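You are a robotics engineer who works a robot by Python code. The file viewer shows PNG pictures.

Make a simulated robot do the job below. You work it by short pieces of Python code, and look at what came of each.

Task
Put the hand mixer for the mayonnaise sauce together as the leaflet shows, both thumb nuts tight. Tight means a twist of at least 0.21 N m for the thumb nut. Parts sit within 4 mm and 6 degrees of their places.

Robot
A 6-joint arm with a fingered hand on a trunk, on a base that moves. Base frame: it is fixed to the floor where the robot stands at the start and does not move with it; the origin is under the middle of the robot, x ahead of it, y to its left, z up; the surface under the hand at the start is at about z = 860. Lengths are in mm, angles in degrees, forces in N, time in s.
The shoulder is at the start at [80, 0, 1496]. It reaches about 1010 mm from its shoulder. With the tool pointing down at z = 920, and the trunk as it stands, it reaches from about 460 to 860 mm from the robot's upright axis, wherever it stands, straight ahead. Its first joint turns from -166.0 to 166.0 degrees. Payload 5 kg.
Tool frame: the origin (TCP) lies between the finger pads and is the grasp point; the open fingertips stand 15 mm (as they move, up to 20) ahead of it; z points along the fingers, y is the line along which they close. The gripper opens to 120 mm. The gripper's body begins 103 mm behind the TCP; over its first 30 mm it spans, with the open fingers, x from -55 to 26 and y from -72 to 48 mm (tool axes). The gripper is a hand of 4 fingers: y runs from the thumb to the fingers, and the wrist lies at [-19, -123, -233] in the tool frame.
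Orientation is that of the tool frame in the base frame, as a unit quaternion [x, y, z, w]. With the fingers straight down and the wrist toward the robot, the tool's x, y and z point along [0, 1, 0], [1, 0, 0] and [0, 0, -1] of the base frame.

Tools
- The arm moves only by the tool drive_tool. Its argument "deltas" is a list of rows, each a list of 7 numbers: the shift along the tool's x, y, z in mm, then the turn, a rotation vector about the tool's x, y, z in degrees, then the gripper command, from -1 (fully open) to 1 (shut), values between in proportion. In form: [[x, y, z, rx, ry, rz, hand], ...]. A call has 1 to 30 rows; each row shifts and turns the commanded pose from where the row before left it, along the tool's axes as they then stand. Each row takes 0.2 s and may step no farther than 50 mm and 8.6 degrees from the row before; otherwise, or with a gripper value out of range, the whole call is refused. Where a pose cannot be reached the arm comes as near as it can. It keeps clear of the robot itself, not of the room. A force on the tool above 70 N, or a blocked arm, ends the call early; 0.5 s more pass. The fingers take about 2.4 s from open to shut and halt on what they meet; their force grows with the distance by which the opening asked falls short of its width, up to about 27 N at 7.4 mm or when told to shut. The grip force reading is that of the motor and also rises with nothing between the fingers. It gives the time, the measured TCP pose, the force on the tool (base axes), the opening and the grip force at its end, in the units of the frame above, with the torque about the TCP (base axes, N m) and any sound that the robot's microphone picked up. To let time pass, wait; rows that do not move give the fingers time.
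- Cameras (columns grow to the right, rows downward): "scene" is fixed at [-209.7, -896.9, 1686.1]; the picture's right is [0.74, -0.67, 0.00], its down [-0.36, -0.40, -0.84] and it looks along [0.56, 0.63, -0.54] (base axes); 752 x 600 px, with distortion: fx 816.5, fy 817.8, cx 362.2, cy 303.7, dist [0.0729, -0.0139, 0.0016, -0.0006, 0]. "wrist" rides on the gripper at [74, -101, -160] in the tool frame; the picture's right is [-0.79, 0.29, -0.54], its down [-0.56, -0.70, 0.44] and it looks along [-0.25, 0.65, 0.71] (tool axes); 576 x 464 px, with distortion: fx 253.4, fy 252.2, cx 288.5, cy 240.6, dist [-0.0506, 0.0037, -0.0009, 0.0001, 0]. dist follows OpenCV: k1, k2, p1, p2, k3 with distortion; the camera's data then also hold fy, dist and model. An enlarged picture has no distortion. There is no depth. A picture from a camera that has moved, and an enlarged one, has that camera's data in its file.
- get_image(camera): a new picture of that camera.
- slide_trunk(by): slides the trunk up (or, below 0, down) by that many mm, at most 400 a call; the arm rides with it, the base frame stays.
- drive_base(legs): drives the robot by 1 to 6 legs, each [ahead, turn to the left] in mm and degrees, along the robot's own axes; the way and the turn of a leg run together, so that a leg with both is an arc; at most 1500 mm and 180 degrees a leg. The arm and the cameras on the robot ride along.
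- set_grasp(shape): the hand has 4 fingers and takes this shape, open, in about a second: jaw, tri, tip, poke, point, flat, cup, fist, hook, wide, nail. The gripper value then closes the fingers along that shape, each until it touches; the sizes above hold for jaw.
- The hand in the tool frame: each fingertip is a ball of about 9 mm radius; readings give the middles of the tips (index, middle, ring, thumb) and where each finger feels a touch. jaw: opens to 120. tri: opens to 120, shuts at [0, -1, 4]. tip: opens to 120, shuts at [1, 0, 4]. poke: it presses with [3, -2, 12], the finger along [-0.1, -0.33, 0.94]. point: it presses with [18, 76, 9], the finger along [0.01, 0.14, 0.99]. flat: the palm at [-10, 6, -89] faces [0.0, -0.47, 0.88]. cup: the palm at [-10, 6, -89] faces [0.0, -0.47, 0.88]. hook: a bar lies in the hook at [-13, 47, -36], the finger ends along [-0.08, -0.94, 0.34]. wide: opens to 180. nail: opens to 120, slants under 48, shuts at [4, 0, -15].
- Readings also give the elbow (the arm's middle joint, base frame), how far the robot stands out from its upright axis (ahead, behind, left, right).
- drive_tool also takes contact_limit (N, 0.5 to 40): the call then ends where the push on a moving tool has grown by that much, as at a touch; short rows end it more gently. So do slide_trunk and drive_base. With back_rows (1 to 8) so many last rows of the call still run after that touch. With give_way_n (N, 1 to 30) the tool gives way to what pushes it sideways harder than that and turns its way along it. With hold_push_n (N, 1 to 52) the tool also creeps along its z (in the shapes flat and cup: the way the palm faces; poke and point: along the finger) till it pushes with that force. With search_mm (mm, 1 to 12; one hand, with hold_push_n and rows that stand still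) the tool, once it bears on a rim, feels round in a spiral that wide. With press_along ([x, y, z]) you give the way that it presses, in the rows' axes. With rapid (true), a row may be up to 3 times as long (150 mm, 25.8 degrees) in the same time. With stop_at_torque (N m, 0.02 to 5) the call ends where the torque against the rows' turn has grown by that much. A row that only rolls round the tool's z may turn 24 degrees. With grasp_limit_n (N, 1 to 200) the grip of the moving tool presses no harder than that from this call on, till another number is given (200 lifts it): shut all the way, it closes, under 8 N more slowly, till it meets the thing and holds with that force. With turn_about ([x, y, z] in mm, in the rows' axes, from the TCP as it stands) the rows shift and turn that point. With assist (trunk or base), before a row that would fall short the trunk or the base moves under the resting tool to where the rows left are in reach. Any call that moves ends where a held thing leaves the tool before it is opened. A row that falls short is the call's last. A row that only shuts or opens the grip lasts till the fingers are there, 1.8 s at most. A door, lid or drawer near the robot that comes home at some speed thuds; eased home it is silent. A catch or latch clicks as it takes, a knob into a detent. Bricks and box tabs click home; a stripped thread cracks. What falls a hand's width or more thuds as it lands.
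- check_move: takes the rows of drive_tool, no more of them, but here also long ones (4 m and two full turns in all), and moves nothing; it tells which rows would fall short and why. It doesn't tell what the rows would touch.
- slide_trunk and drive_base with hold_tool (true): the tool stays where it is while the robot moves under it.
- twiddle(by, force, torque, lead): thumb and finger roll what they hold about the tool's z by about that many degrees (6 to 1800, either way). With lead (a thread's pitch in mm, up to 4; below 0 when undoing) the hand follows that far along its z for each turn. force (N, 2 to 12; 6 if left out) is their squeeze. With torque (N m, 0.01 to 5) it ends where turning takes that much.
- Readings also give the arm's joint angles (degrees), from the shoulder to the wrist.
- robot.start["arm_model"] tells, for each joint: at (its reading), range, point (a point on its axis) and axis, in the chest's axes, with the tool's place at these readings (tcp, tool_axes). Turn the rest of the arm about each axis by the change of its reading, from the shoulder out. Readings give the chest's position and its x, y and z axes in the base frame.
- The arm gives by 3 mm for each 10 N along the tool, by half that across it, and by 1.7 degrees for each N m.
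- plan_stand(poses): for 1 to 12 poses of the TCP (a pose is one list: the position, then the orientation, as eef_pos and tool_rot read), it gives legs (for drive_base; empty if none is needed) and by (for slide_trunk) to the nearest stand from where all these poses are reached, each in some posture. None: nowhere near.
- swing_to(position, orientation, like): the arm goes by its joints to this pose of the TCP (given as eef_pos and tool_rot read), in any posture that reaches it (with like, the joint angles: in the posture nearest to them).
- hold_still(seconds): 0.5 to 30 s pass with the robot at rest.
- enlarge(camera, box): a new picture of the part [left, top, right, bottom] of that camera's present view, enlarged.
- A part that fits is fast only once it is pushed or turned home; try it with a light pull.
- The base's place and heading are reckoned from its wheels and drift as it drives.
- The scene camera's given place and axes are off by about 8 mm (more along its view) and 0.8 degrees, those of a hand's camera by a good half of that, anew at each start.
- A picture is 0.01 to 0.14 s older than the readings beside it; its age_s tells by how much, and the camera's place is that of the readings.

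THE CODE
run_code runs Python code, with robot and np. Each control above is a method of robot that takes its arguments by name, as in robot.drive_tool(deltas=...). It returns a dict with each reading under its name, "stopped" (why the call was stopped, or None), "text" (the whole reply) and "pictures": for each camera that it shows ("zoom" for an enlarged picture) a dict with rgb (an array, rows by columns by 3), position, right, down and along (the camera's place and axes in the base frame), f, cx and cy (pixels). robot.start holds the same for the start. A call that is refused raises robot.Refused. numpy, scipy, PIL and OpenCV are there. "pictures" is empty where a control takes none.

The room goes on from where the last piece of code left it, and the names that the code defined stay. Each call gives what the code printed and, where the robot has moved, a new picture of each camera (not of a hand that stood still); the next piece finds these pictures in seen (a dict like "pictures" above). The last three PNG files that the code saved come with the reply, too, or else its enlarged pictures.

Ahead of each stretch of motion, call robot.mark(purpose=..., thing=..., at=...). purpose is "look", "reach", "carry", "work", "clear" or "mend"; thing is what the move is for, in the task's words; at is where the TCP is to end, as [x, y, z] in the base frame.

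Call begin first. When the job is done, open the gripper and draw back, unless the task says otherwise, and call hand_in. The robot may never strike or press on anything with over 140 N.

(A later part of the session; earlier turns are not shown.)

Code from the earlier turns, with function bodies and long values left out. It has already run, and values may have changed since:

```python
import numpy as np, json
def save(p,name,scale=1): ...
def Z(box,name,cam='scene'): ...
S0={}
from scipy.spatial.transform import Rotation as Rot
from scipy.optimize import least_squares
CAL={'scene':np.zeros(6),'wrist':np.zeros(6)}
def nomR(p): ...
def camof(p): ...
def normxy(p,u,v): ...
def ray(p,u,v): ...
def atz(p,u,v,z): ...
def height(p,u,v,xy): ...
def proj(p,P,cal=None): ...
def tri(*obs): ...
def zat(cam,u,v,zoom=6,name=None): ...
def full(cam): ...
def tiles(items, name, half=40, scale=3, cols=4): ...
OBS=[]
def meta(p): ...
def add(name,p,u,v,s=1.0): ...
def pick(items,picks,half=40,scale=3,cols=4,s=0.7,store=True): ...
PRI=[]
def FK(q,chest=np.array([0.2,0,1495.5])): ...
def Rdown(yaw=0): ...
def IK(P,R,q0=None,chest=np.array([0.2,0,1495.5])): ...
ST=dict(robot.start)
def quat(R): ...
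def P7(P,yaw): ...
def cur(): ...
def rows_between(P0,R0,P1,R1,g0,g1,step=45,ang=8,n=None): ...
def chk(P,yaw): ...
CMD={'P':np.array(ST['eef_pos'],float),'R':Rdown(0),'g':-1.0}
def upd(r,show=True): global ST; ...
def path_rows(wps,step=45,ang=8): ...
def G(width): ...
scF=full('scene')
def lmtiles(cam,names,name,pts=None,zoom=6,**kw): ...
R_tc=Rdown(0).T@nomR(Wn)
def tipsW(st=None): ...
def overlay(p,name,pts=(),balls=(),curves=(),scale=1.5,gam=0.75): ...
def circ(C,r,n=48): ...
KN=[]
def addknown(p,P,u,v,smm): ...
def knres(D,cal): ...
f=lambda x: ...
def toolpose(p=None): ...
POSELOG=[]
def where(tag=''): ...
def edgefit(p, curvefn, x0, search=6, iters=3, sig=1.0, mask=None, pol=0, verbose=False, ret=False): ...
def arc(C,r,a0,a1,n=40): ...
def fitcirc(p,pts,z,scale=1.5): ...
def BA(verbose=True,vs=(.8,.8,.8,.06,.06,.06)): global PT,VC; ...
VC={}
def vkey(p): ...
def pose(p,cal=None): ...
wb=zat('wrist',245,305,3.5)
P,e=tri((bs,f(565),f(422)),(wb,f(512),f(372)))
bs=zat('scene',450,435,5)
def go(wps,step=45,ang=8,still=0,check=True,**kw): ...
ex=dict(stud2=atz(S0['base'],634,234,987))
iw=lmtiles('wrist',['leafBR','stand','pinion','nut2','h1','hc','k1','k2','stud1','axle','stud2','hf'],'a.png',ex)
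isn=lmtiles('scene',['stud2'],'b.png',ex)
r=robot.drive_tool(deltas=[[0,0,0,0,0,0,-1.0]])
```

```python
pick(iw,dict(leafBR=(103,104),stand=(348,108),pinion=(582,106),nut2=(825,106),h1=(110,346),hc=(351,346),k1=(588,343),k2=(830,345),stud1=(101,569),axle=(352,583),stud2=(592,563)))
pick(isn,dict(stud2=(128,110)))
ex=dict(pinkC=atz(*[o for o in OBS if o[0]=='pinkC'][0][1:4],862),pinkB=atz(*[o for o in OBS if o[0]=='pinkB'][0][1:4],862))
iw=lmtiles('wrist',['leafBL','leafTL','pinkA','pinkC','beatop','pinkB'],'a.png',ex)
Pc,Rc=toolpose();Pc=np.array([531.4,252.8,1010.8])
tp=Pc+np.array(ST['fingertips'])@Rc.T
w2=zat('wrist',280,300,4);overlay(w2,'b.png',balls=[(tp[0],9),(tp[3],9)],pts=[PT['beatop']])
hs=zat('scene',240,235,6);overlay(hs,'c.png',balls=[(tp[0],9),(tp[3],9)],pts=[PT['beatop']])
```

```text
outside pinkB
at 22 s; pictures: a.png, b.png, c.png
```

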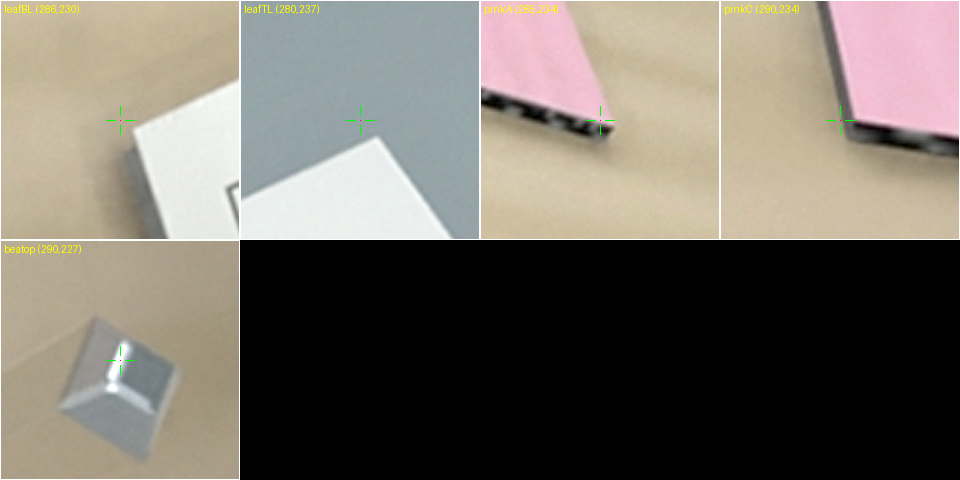

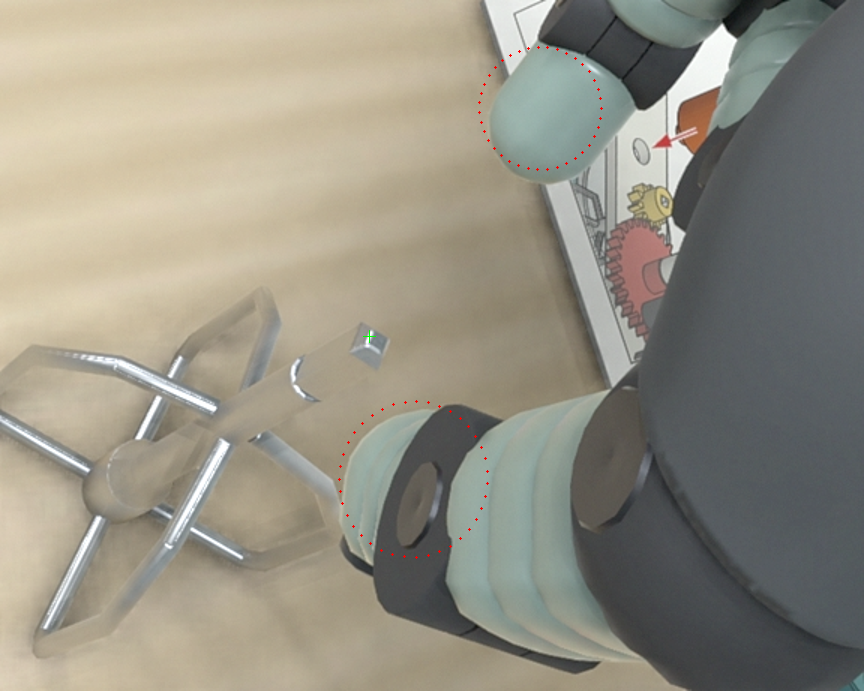

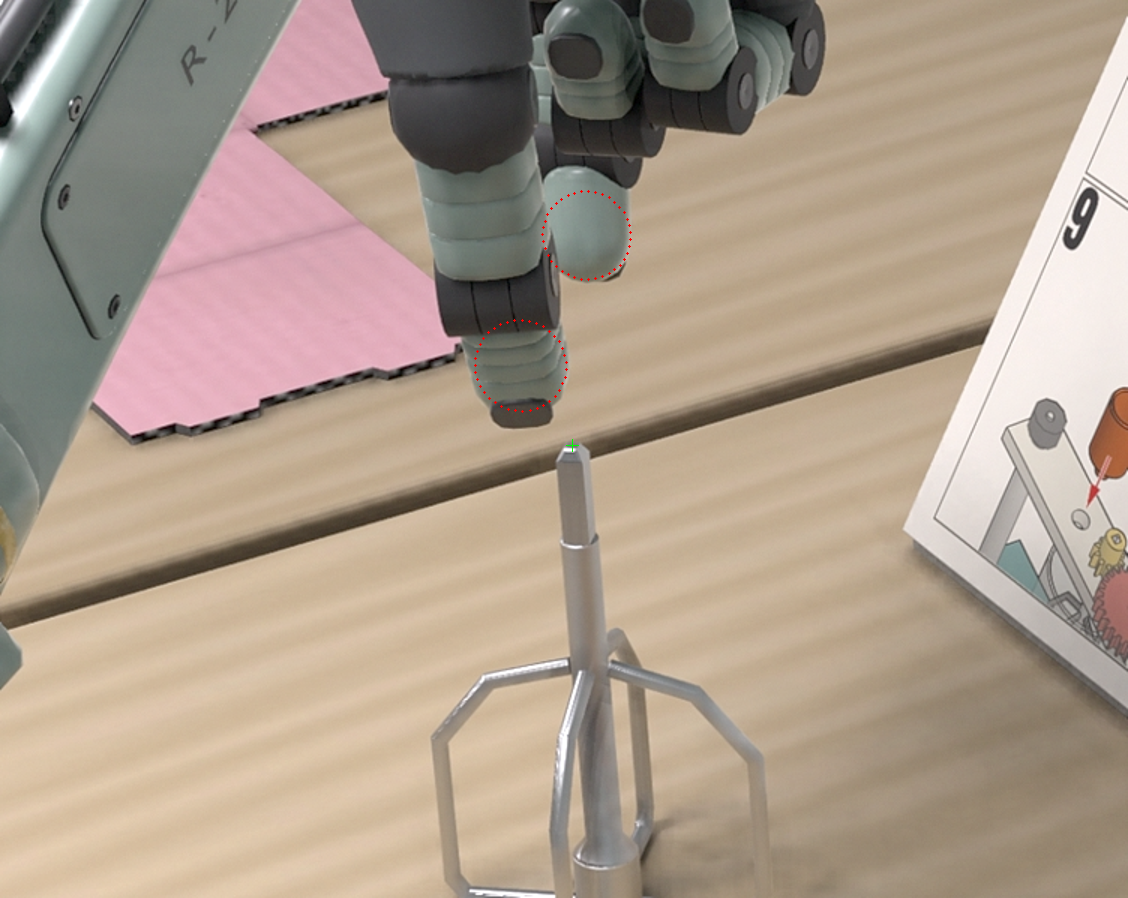

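```python
pick(iw,dict(leafBL=(134,129),leafTL=(377,136),pinkA=(612,127),pinkC=(855,120),beatop=(144,377)))
add('pinkC',hs,f(137),f(435),1.0)
FT=[]  # fingertip sightings in the wrist camera: (tool-frame point, normalised xy)
tipsold=np.array([[10.8,67.4,4.3],[-10.6,68.5,4.7]])
FT+=[(tipsold[0],KN[4][2]),(tipsold[1],KN[5][2]),(np.array(ST['fingertips'][0]),normxy(w2,f(548),f(125)))]
KN[:]=KN[:4]
for i in range(4): KN[i]=(KN[i][0],KN[i][1]+np.array([.2,1.2,-.2]),KN[i][2],1.3)
addknown(hs,tp[0],f(587),f(237),1.0);addknown(hs,tp[3],f(518),f(368),1.0)
T0=np.array([73.2,-100.3,-160.5])
def camtool(cal=None):
    c=(cal or CAL)['wrist'];return T0+R_tc@c[:3],R_tc@Rot.from_rotvec(np.radians(c[3:])).as_matrix()
def ftres(D,cal):
    o,R=camtool(cal);r=[]
    for P,xy in FT: q=(P-o)@R;r+=list((q[:2]-xy*q[2])/.6)
    return r
PRI.append(ftres)
PRI.append(lambda D,c:[(D['stud1'][2]-D['stud2'][2])/.2,(np.linalg.norm(D['stud1']-D['stud2'])-np.linalg.norm(D['h1']-D['h2']))/.3])
BA();print(np.array(ftres(0,CAL))*.6,np.array(knres(0,CAL)),camtool()[0])
def truetool(p):
    o,R=pose(p);t,Rt=camtool();Rw=R@Rt.T;return o-Rw@t,Rw
def yawof(R): return np.degrees(Rot.from_matrix(R@Rdown(0).T).as_rotvec())
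for o in {vkey(o[1]):o for o in OBS if camof(o[1])=='wrist'}.values(): P,R=truetool(o[1]);print(P,yawof(R))
for l in POSELOG: print(l[:5])
```

```text
scene [ 6.54 -0.08 14.17 -0.23  0.05 -0.19] [1.9  1.62 1.85 0.07 0.07 0.07]
wrist [-2.96  3.35  3.48 -0.12 -0.32  0.06] [0.44 0.44 0.7  0.08 0.08 0.06]
(371.6, -261.5, 1102.0) [ 0.5   0.34 -0.27 -0.05  0.01  0.05]
(371.9, -266.4, 1144.4) [ 0.12 -0.24 -0.35 -0.   -0.03  0.  ]
(408.5, 238.9, 1172.1) [-0.48 -0.58  0.22  0.03 -0.   -0.03]
(446.4, 457.3, 1179.1) [ 0.27  0.11 -0.23  0.    0.02 -0.03]
(576.0, 304.4, 1317.3) [-0.49  0.16  0.51  0.01 -0.    0.02]
axle [ 739.64 -305.91  911.38] [0.3, 1.2, 0.6]
beatop [532.89 254.06 972.53] [0.4, 0.3, 0.3, 0.1]
bkpin [545.97 380.71 877.57] [1.2, 0.7, 0.7]
h1 [ 731.67 -244.83  881.66] [0.4, 0.5, 0.2, 0.1]
h2 [ 758.92 -463.25  881.65] [0.2, 0.2]
hc [ 745.18 -353.85  881.65] [0.7, 0.6, 0.4, 0.1]
hf [ 750.48 -393.73  881.76] [0.8, 0.6]
k1 [ 703.75 -230.13  881.55] [1.3, 1.2, 0.9, 0.7]
k2 [ 755.55 -223.7   881.31] [0.6, 0.0, 0.2]
k3 [ 786.79 -477.71  881.6 ] [0.2, 0.1]
k4 [ 735.91 -484.04  881.61] [0.3, 0.3]
leafBL [676.8  342.33 865.71] [0.9, 0.5, 0.8, 0.3]
leafBR [623.55 -74.04 865.6 ] [1.4, 0.7, 0.6, 1.0, 0.8]
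leafTL [ 826.16  323.34 1124.89] [0.3, 0.4, 0.7, 0.2]
leafTR [ 773.06  -92.8  1124.9 ] [0.3, 0.3]
nut2 [564.19 -55.23 883.37] [0.1, 1.0, 0.1, 0.3]
pinion [580.13  -3.91 886.35] [0.1, 0.2, 0.4, 0.4]
pinkA [840.91 613.86 861.95] [0.4, 0.2, 0.3, 0.5]
pinkC [570.73 505.33 863.01] [0.3, 0.5, 3.0]
stand [814.47 -98.15 862.2 ] [0.1, 0.4, 0.4]
stud1 [ 439.43 -226.96  987.16] [0.1, 0.4, 0.2]
stud2 [ 494.05 -440.14  987.18] [0.3, 0.6]
[ 0.04  0.91 -0.38 -0.14  0.29 -0.41] [-0.44 -0.52 -0.67  0.05  0.33  0.83 -0.77 -0.21 -0.01 -0.06  0.43 -0.12] [  72.78 -101.24 -154.93]
[ 676.4   231.41 1156.1 ] [ 0.02 -0.01 -0.01]
[ 546.74  383.33 1019.24] [-0.13 -0.11 -0.1 ]
[ 472.19 -339.17  984.2 ] [ 0.12 -0.02 -0.02]
[ 472.12 -335.42  942.21] [-0.02 -0.21 -0.09]
[ 531.23  252.36 1010.93] [ 0.15  0.2  41.9 ]
('above beaker', array([ 548.,  384., 1020.]), array([ 547.3,  382.1, 1019. ]), array([ 547.17,  383.42, 1018.83]), array([ 547.34,  384.14, 1019.19]))
('at beaker', array([546.5, 380.5, 928. ]), array([547.6, 379.9, 925.7]), array([546.62, 380.5 , 927.12]), array([547.19, 378.63, 926.49]))
('gripped', array([546.5, 380.5, 928. ]), array([546.2, 378.1, 927.3]), array([546.73, 378.05, 927.  ]), array([546.65, 379.06, 927.38]))
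('over ring', array([ 470., -338.,  985.]), array([ 473.2, -339.3,  984.6]), array([ 472.24, -339.37,  983.82]), array([ 471.18, -339.59,  983.85]))
('set', array([ 472.6, -336. ,  941.5]), array([ 472.6, -336. ,  941.5]), array([ 472.52, -334.82,  941.94]), array([ 471.64, -335.74,  942.13]))
('above beater', array([ 532.2,  253.2, 1010. ]), array([ 531.5,  253.3, 1011.7]), array([ 531.32,  251.5 , 1011.06]), array([ 531.  ,  253.08, 1010.48]))
at 22 s; pictures: none, as the robot has not moved
```

```python
go([((534.1,254.6,965.3),42,G(26))],step=23,still=1)
where('at beater')
r=robot.drive_tool(deltas=[[0,0,0,0,0,0,1.0]],grasp_limit_n=12);upd(r);CMD['g']=1.0
w2=zat('wrist',275,300,4);overlay(w2,'b.png',pts=[PT['beatop']])
hs=zat('scene',243,255,6);overlay(hs,'c.png',pts=[PT['beatop']])
```

```text
clock: 23.5 | eef_pos: [534.7, 252.6, 968.2] | contact_force: [-0.3, 0.4, -0.4] | ft_torque: [-0.01, 0.03, 0.0] | gripper_width: 28.1 | grip_force: 4.7 | shape: tip | fingertips: [[0.6, 20.6, 4.0], [-11.2, -3.7, -56.7], [-33.0, -7.9, -65.2], [0.9, -21.4, 2.6]] | joint angles: [-22.3, 6.2, 0.0, 108.2, 12.0, -79.5, -18.1] | joints allow a turn about the tool's z of: [100.0, -90.0] | chest position: [0.1, 0.0, 1495.5]
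  yaw/tilt [ 0.08  0.08 42.1 ]
at beater cmd [534.1 254.6 965.3] eef [534.7, 252.6, 968.2] cam [535.75 251.8  967.05] fk [534.76 251.55 967.08] rot [0.13 0.13 0.01]
clock: 25.4 | eef_pos: [534.8, 252.5, 968.1] | contact_force: [-0.3, -0.5, -0.3] | mean force: [0.06, 0.02, -0.03] | ft_torque: [0.03, -0.02, -0.03] | gripper_width: 0.0 | grip_force: 11.4 | shape: tip | fingertips: [[4.6, 5.8, 3.9], [-10.5, -3.9, -62.6], [-32.5, -8.3, -71.5], [-0.3, -7.8, 2.4]] | joint angles: [-22.3, 6.2, 0.0, 108.2, 11.9, -79.4, -18.1] | joints allow a turn about the tool's z of: [100.0, -90.0] | chest position: [0.2, -0.1, 1495.5]
  yaw/tilt [ 0.08  0.08 42.1 ]
at 25 s; pictures: scene, wrist, b.png, c.png
```

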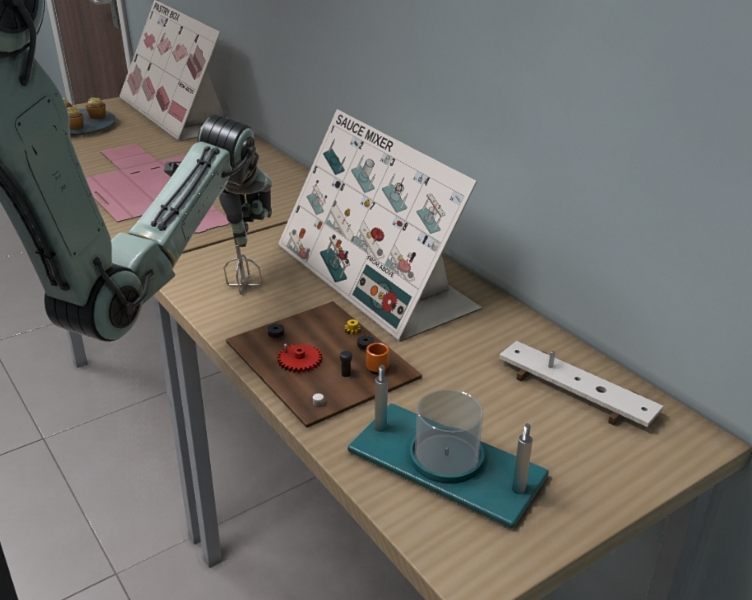

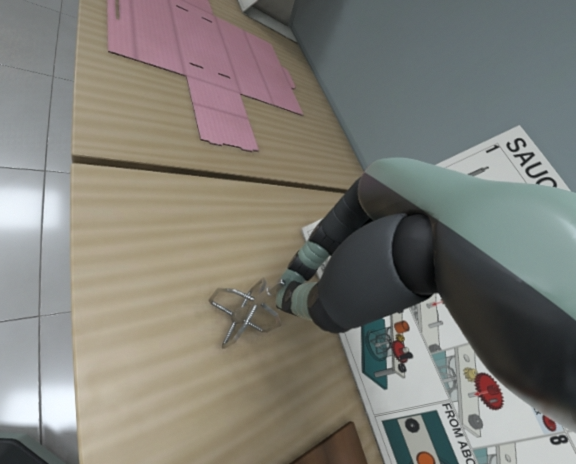

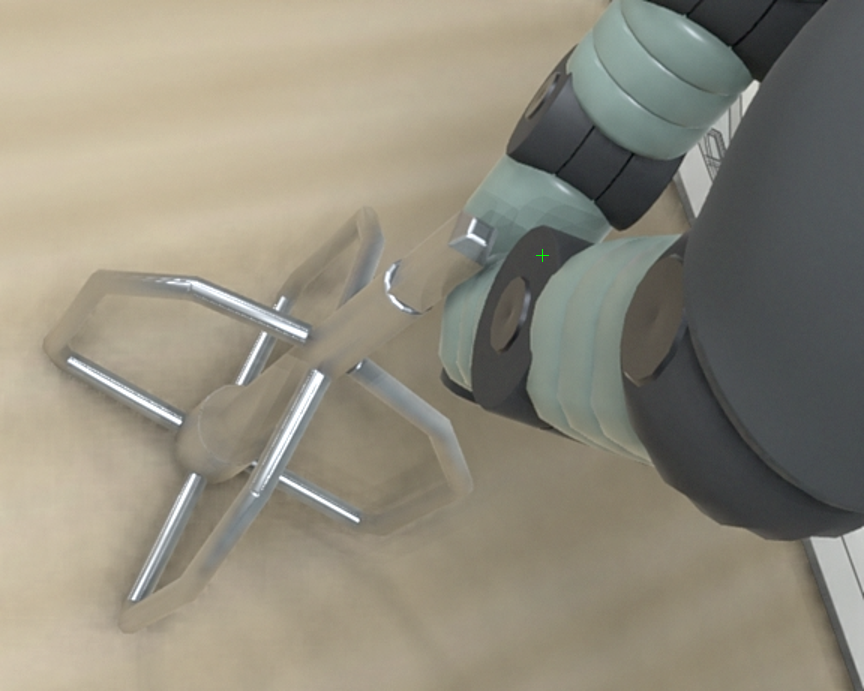

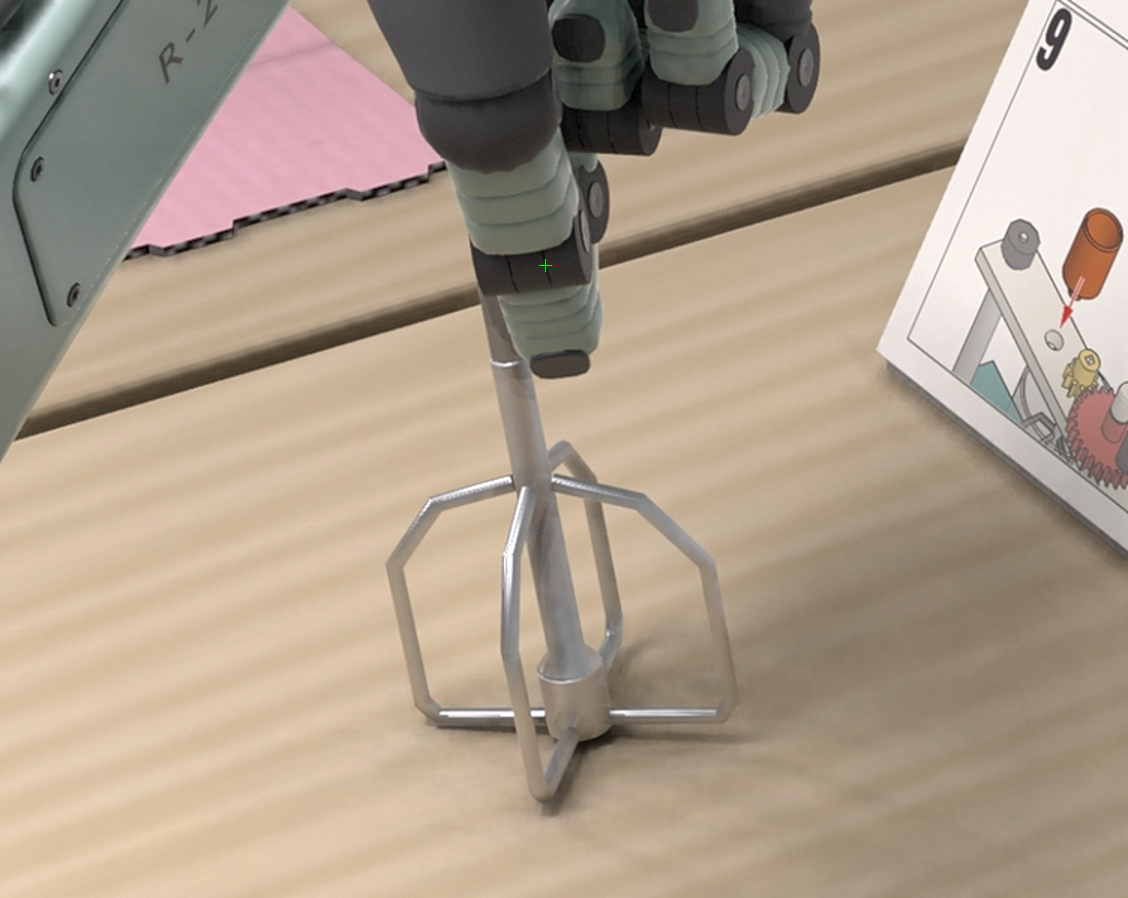

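```python
robot.mark(purpose='mend',thing='beater',at=[533,254,966])
CMD['g']=1.0
r=robot.drive_tool(deltas=[[0,0,0,0,0,0,G(w)] for w in(6,12,18,26)]+[[0,0,0,0,0,0,G(26)]]*2);upd(r);CMD['g']=G(26)
for l in POSELOG:
    yaw=42 if 'beater' in l[0] else 0
    print(l[0],np.round(IK(l[1],Rdown(yaw))[0],2),'err',(l[2]+l[3]+l[4])/3-l[1])
iw=lmtiles('wrist',['leafBL','leafTL','pinkA','pinkC','beatop'],'a.png')
w2=zat('wrist',275,300,4);overlay(w2,'b.png',pts=[PT['beatop']])
hs=zat('scene',243,255,6);overlay(hs,'c.png',pts=[PT['beatop']])
```

```text
clock: 27.7 | eef_pos: [534.8, 252.6, 968.1] | contact_force: [-0.1, 0.4, -0.5] | mean force: [0.2, -0.04, 0.07] | ft_torque: [-0.02, 0.04, 0.0] | gripper_width: 25.2 | grip_force: 0.2 | shape: tip | fingertips: [[1.1, 22.1, 5.3], [-11.0, -5.4, -55.2], [-33.5, -8.5, -65.2], [0.1, -23.0, 4.2]] | joint angles: [-22.3, 6.2, 0.0, 108.2, 11.9, -79.4, -18.1] | joints allow a turn about the tool's z of: [100.0, -90.0] | chest position: [0.2, 0.0, 1495.5]
  yaw/tilt [ 0.08  0.08 42.1 ]
above beaker [-46.59  21.11   0.    96.47 -25.92 -90.2   40.07] err [-0.73 -0.78 -1.  ]
at beaker [-46.43  17.43   0.    86.13 -26.52 -77.54  46.16] err [ 0.64 -0.82 -1.57]
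gripped [-46.43  17.43   0.    86.13 -26.52 -77.54  46.16] err [ 0.03 -2.1  -0.77]
over ring [ 53.24  12.07   0.   103.59  28.83 -91.22 -46.24] err [ 2.21 -1.42 -0.91]
set [ 52.81  10.42   0.    98.26  28.77 -84.91 -49.27] err [-0.35  0.48  0.36]
above beater [-22.72   8.05   0.   113.51  11.49 -86.22 -16.37] err [-0.93 -0.57  1.08]
at beater [-22.8    6.05   0.   108.02  11.64 -78.87 -17.82] err [ 0.97 -2.62  2.14]
at 28 s; pictures: scene, wrist, a.png, b.png, c.png
```

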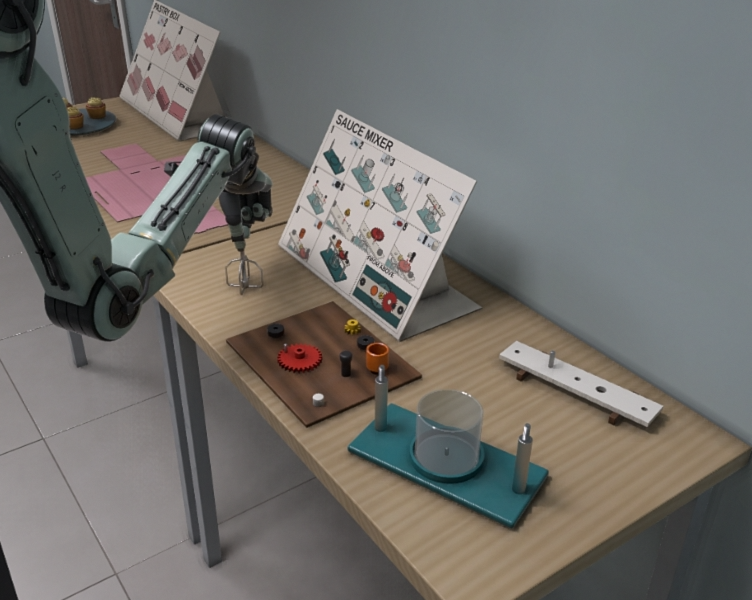

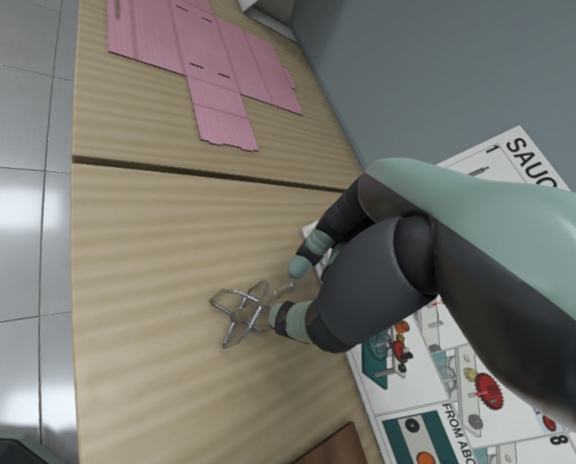

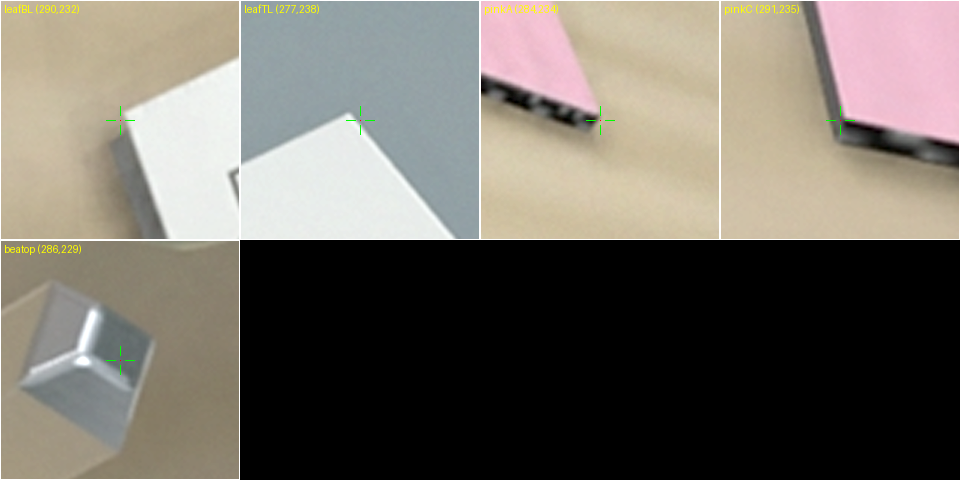

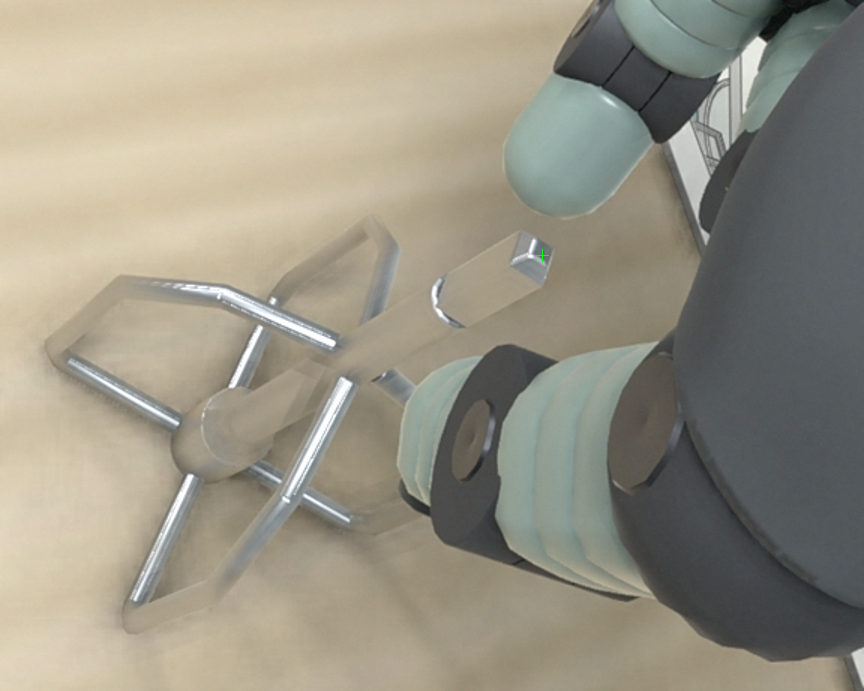

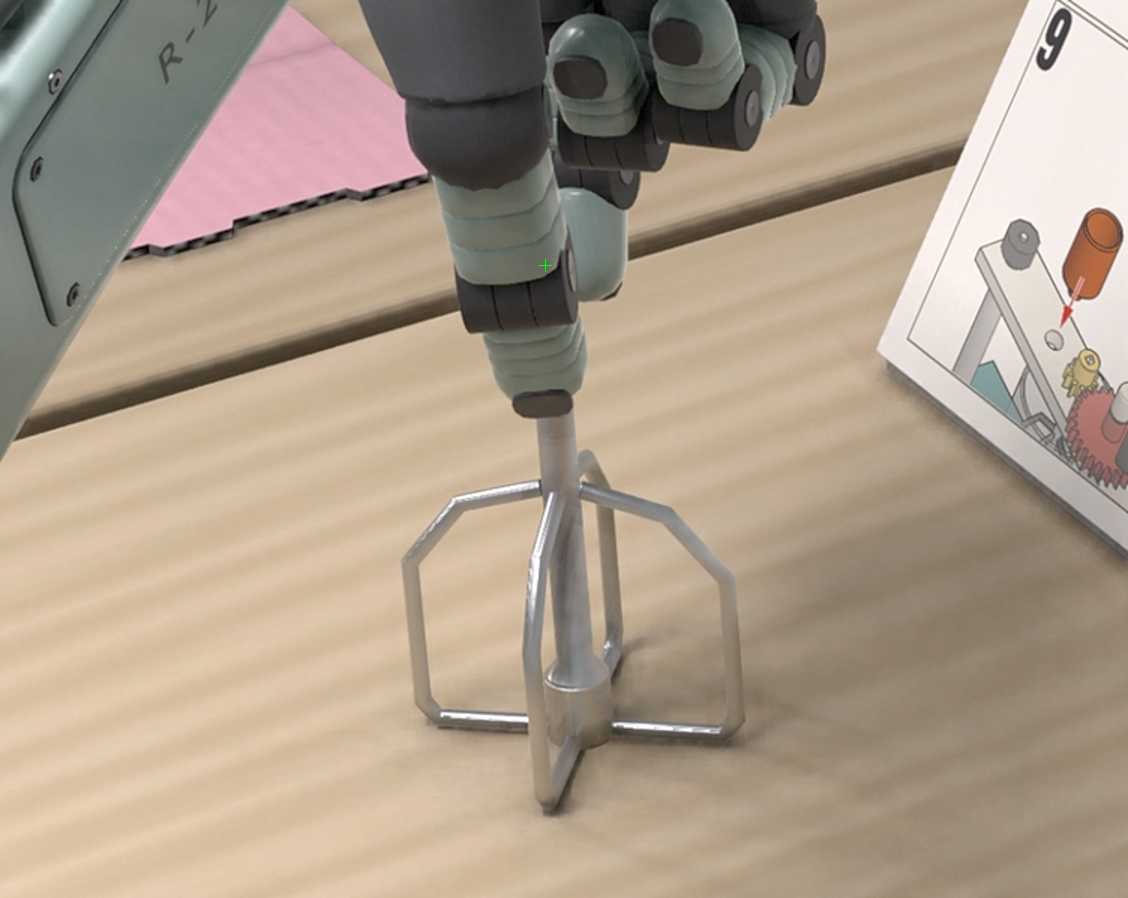

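```python
pk=pick(iw,dict(leafBL=(124,113),leafTL=(350,113),pinkA=(600,118),pinkC=(844,120)))
pb=pick(iw,dict(b=(118,349)),store=False)['b']
def localize(obs,prior=(.9,.9,.9,.08,.08,.08)):
    # obs: list of (pic,u,v,P); sets the view correction of that wrist view
    p0=obs[0][0];k=vkey(p0)
    def res(x):
        VC[k]=x;return np.r_[np.ravel([(proj(p,np.array(P,float))-[u,v])/.8 for p,u,v,P in obs]),x/np.array(prior)]
    s=least_squares(res,np.zeros(6),loss='soft_l1',f_scale=2);VC[k]=s.x;print('loc',s.x,'res',np.round(s.fun[:-6],1));return truetool(p0)
P,R=localize([(*pk[k],PT[k]) for k in pk]);print(P,yawof(R))
B=atz(*pb,972.5);print(B,'in tool',R.T@(B-P))
```

```text
loc [-0.21  0.49 -0.89 -0.01 -0.01  0.07] res [-0.6  0.2  0.3  0.1 -0.3  0.1  0.4 -0.3]
[534.96 251.22 967.16] [ 0.22  0.06 41.95]
[532.37 253.97 972.5 ] in tool [ 3.79 -0.08 -5.32]
at 28 s; pictures: none, as the robot has not moved
```

```python
def nudge(dbase=None,dtool=None,g=None,still=1,yaw=None,**kw):
    d=np.array(dbase,float) if dbase is not None else CMD['R']@np.array(dtool,float)
    return go([(CMD['P']+d,yaw,g)],still=still,check=False,**kw)
nudge(dtool=[3.2,0,1.3],g=G(18))
where('centred beater')
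iw=lmtiles('wrist',['leafBL','leafTL','pinkA','pinkC','beatop'],'a.png')
```

```text
clock: 28.6 | eef_pos: [532.7, 255.1, 965.7] | contact_force: [0.2, -0.6, 0.4] | ft_torque: [-0.01, 0.0, 0.01] | gripper_width: 19.7 | grip_force: 0.1 | shape: tip | fingertips: [[2.2, 16.0, 4.3], [-11.6, -5.1, -57.0], [-32.9, -8.4, -67.3], [1.0, -15.0, 2.2]] | joint angles: [-22.9, 6.1, 0.0, 108.1, 11.6, -79.0, -17.6] | joints allow a turn about the tool's z of: [100.0, -90.0] | chest position: [0.2, -0.1, 1495.5]
  yaw/tilt [ 0.08  0.08 42.1 ]
centred beater cmd [531.96 256.98 964.  ] eef [532.7, 255.1, 965.7] cam [533.56 254.81 965.1 ] fk [533.78 255.33 966.11] rot [ 0.07  0.1  -0.1 ]
at 29 s; pictures: scene, wrist, a.png
```

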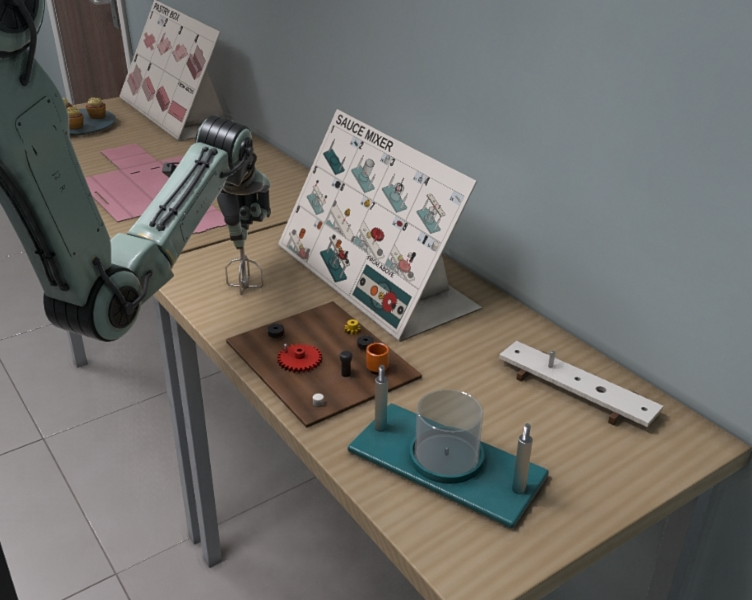

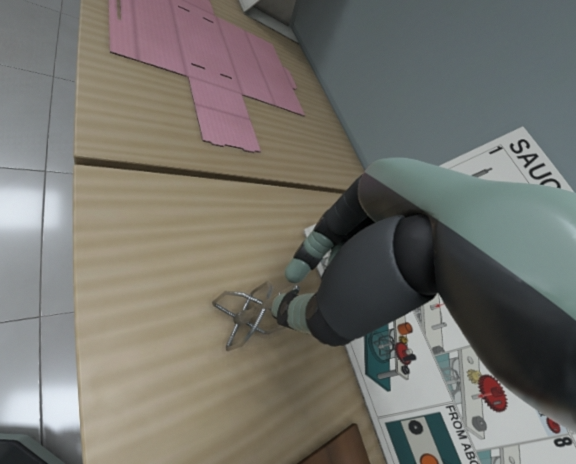

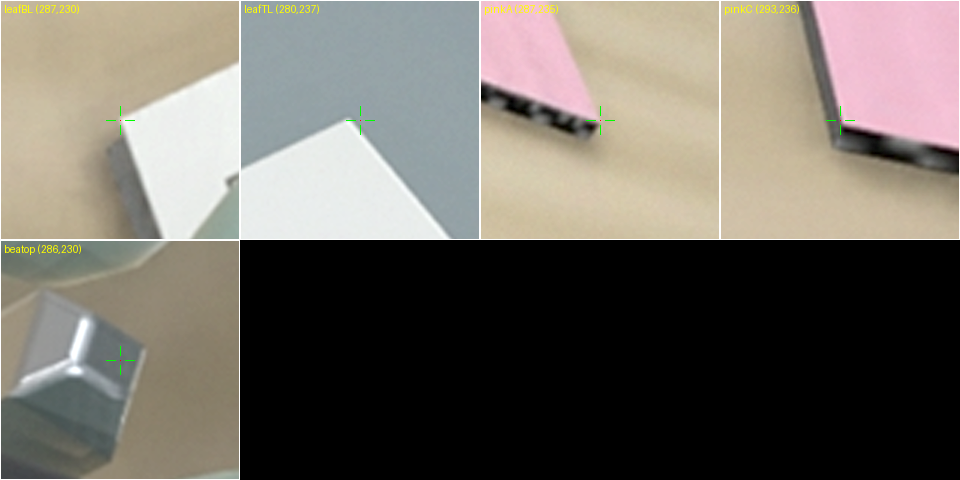

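```python
pk=pick(iw,dict(leafBL=(121,119),leafTL=(349,118),pinkA=(599,124),pinkC=(841,125)),store=False)
pb=pick(iw,dict(b=(110,358)),store=False)['b']
P,R=localize([(*pk[k],PT[k]) for k in pk]);print(P,yawof(R))
B=atz(*pb,972.5);bt=R.T@(B-P);print(B,'in tool',bt)
if abs(bt[0]-1.2)<1.0:
    r=robot.drive_tool(deltas=[[0,0,0,0,0,0,1.0]],grasp_limit_n=7);upd(r);CMD['g']=1.0
    w2=zat('wrist',275,300,4);overlay(w2,'b.png',pts=[B])
    hs=zat('scene',243,255,6);overlay(hs,'c.png',pts=[B])
```

```text
loc [ 0.04  0.29 -0.66  0.04 -0.01  0.06] res [-0.4  0.2  0.3  0.2 -0.4 -0.3  0.4 -0.2]
[533.08 254.51 965.45] [ 0.18  0.06 41.88]
[532.27 254.02 972.5 ] in tool [ 0.19 -0.93 -7.05]
at 29 s; pictures: none, as the robot has not moved
```

```python
g=CMD['g']
r=robot.drive_tool(deltas=[[-0.8,-0.8,0,0,0,0,g],[0,0,0,0,0,0,g],[0,0,0,0,0,0,1.0]],grasp_limit_n=7);upd(r);CMD['g']=1.0;CMD['P']=CMD['P']+CMD['R']@[-.8,-.8,0]
w2=zat('wrist',275,300,4);overlay(w2,'b.png',pts=[B])
hs=zat('scene',243,255,6);overlay(hs,'c.png',pts=[B])
```

```text
clock: 30.7 | eef_pos: [532.6, 255.1, 965.8] | contact_force: [0.0, 0.4, -0.6] | mean force: [-0.22, -0.18, 0.27] | ft_torque: [0.02, -0.03, -0.03] | gripper_width: 2.8 | grip_force: 6.9 | shape: tip | fingertips: [[1.4, 10.2, 5.3], [-11.6, -4.5, -61.8], [-33.0, -8.4, -70.5], [-0.5, -9.6, 2.6]] | touch: [[2.4, 3.5, 4.9], -, -, [0.5, -3.2, 3.1]] | joint angles: [-22.9, 6.0, 0.0, 108.1, 11.7, -79.0, -17.7] | joints allow a turn about the tool's z of: [100.0, -90.0] | chest position: [-0.0, -0.1, 1495.5]
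  yaw/tilt [ 0.08  0.08 42.1 ]
at 31 s; pictures: scene, wrist, b.png, c.png
```

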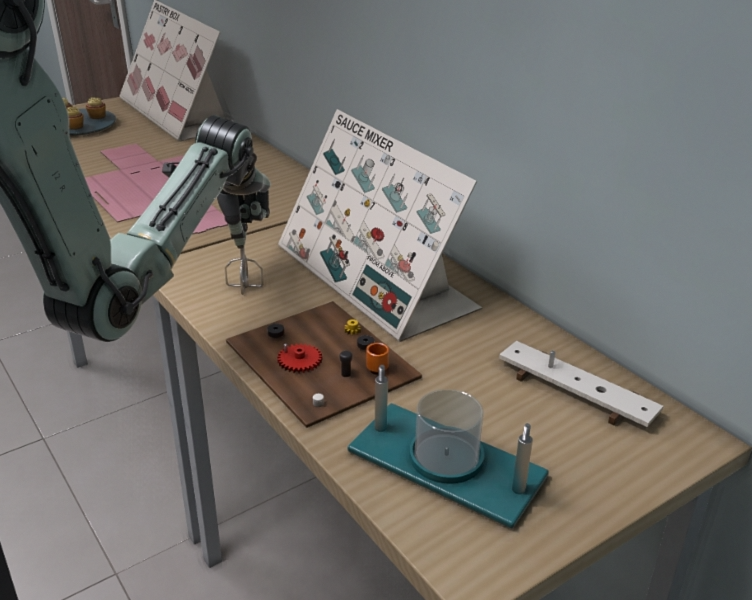

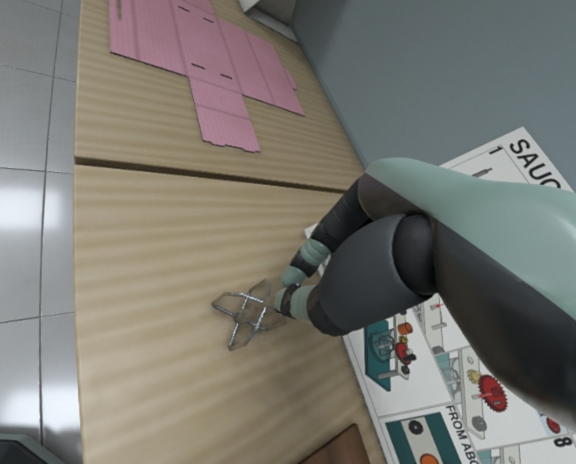

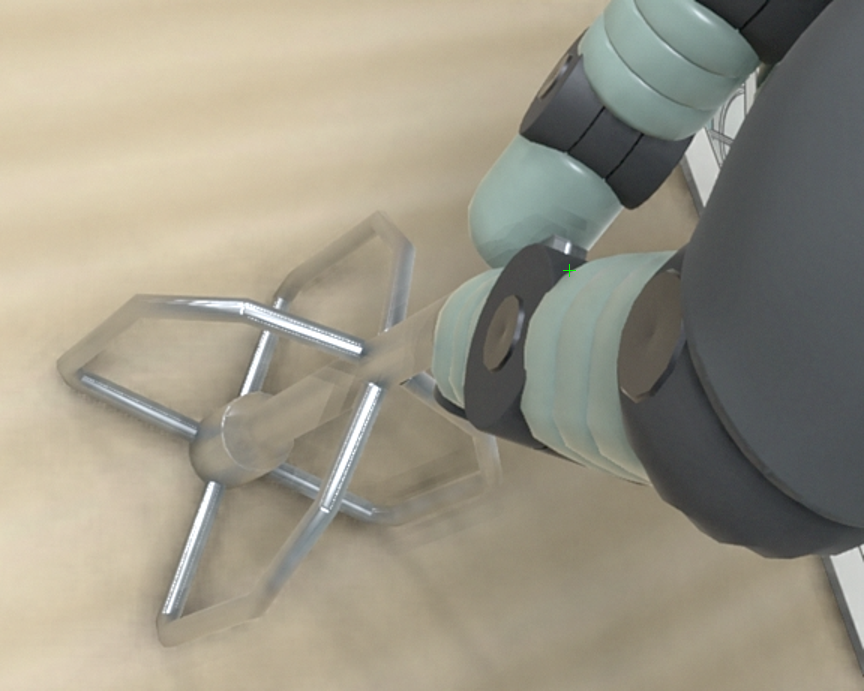

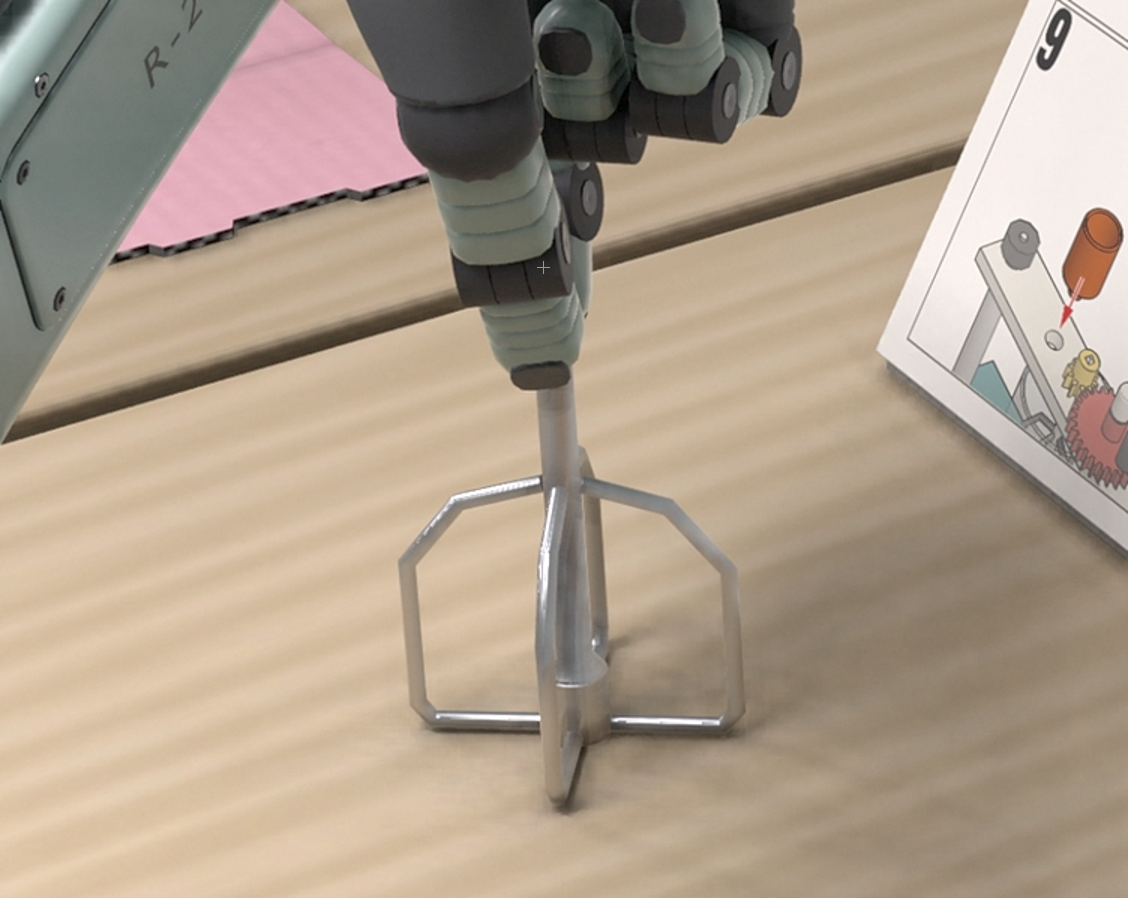

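```python
robot.mark(purpose='carry',thing='beater',at=[465,-335,984])
go([((533,255,990),42,None,9),((533,245,1050),40,None,20),((530,200,1088),36,None,28),((520,-235,1088),3,None,36),((490,-305,1088),0,None,26),((465,-334,1085),0,None,18)],still=0) if False else None
go([((533,256,990),42,None,9),((533,246,1050),40,None,21),((530,200,1088),36,None,30),((520,-235,1088),3,None,37),((490,-305,1088),0,None,26),((465,-334,1085),0,None,19)])
where('over beaker')
hs=zat('scene',450,395,5);overlay(hs,'c.png')
w2=zat('wrist',250,305,4);overlay(w2,'b.png')
```

```text
clock: 36.4 | eef_pos: [467.3, -336.9, 1084.7] | contact_force: [0.0, 0.8, -0.6] | ft_torque: [-0.02, -0.04, -0.01] | gripper_width: 1.1 | grip_force: 7.3 | shape: tip | fingertips: [[1.4, 10.2, 5.3], [-11.4, -3.4, -69.1], [-33.0, -5.6, -78.4], [-0.5, -9.6, 2.6]] | touch: [[2.0, 4.4, 5.2], -, -, [0.5, -2.1, 4.0]] | joint angles: [53.5, 18.2, 0.0, 113.7, 30.2, -105.4, -38.3] | joints allow a turn about the tool's z of: [100.0, -20.0] | chest position: [0.1, -0.0, 1495.3]
  yaw/tilt [ 0.    0.   -0.08]
over beaker cmd [ 465. -334. 1085.] eef [467.3, -336.9, 1084.7] cam [ 466.58 -336.4  1085.36] fk [ 466.72 -336.49 1086.26] rot [ 0.16 -0.1  -0.15]
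at 36 s; pictures: scene, wrist, c.png, b.png
```

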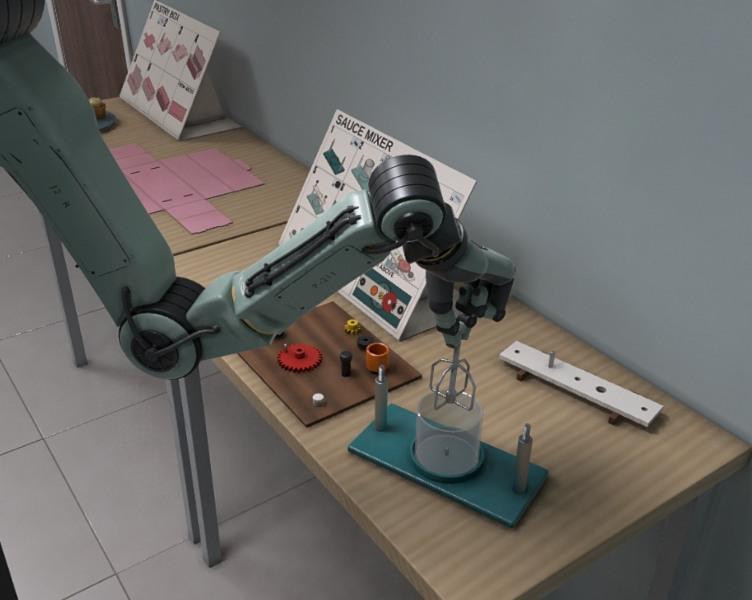

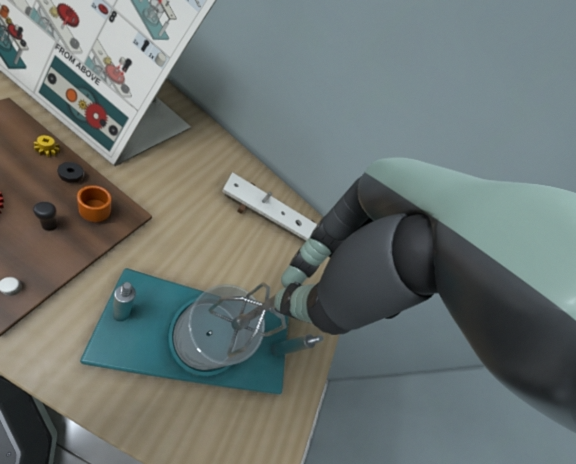

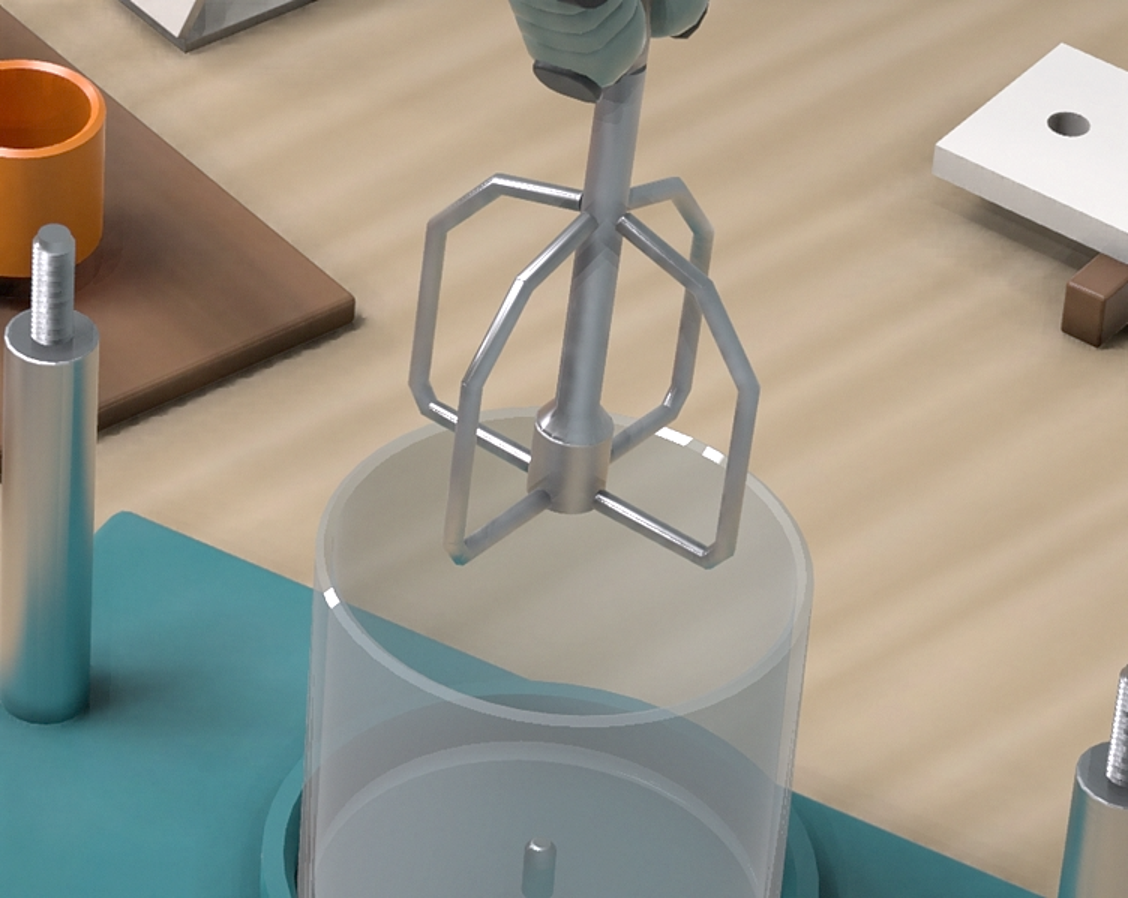

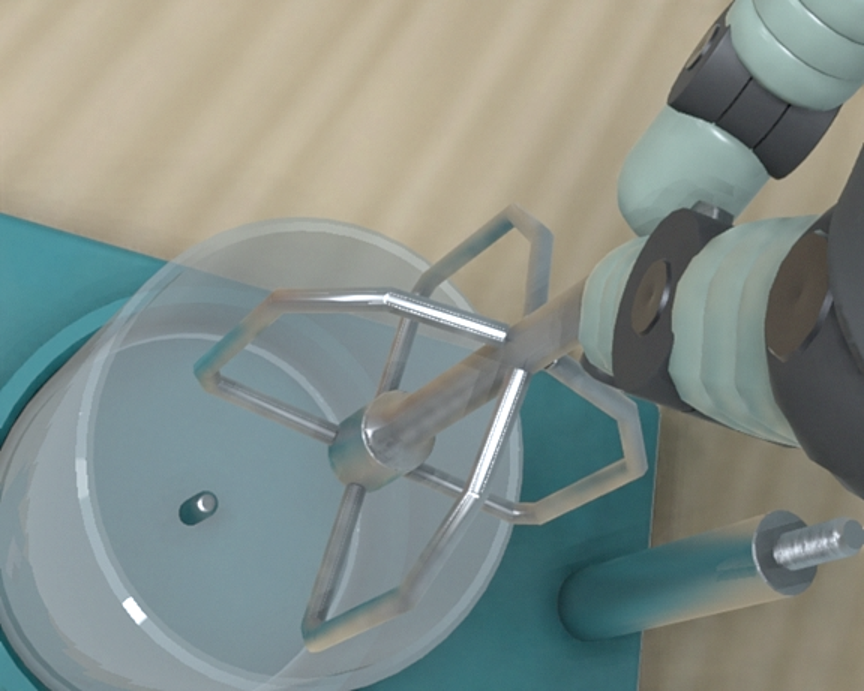

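```python
ex=dict(pin=[464.5,-335,891.5],cap=atz(scF,319,397,880),knob=atz(S0['pin'],218,338,915))
iw=lmtiles('wrist',['leafBR','stand','pinion','nut2','h1','hc','hf','stud1','stud2','pin','cap','knob'],'a.png',ex)
isn=lmtiles('scene',['pin','cap','knob'],'b.png',ex,half=50,cols=3)
```

```text
at 36 s; pictures: a.png, b.png
```

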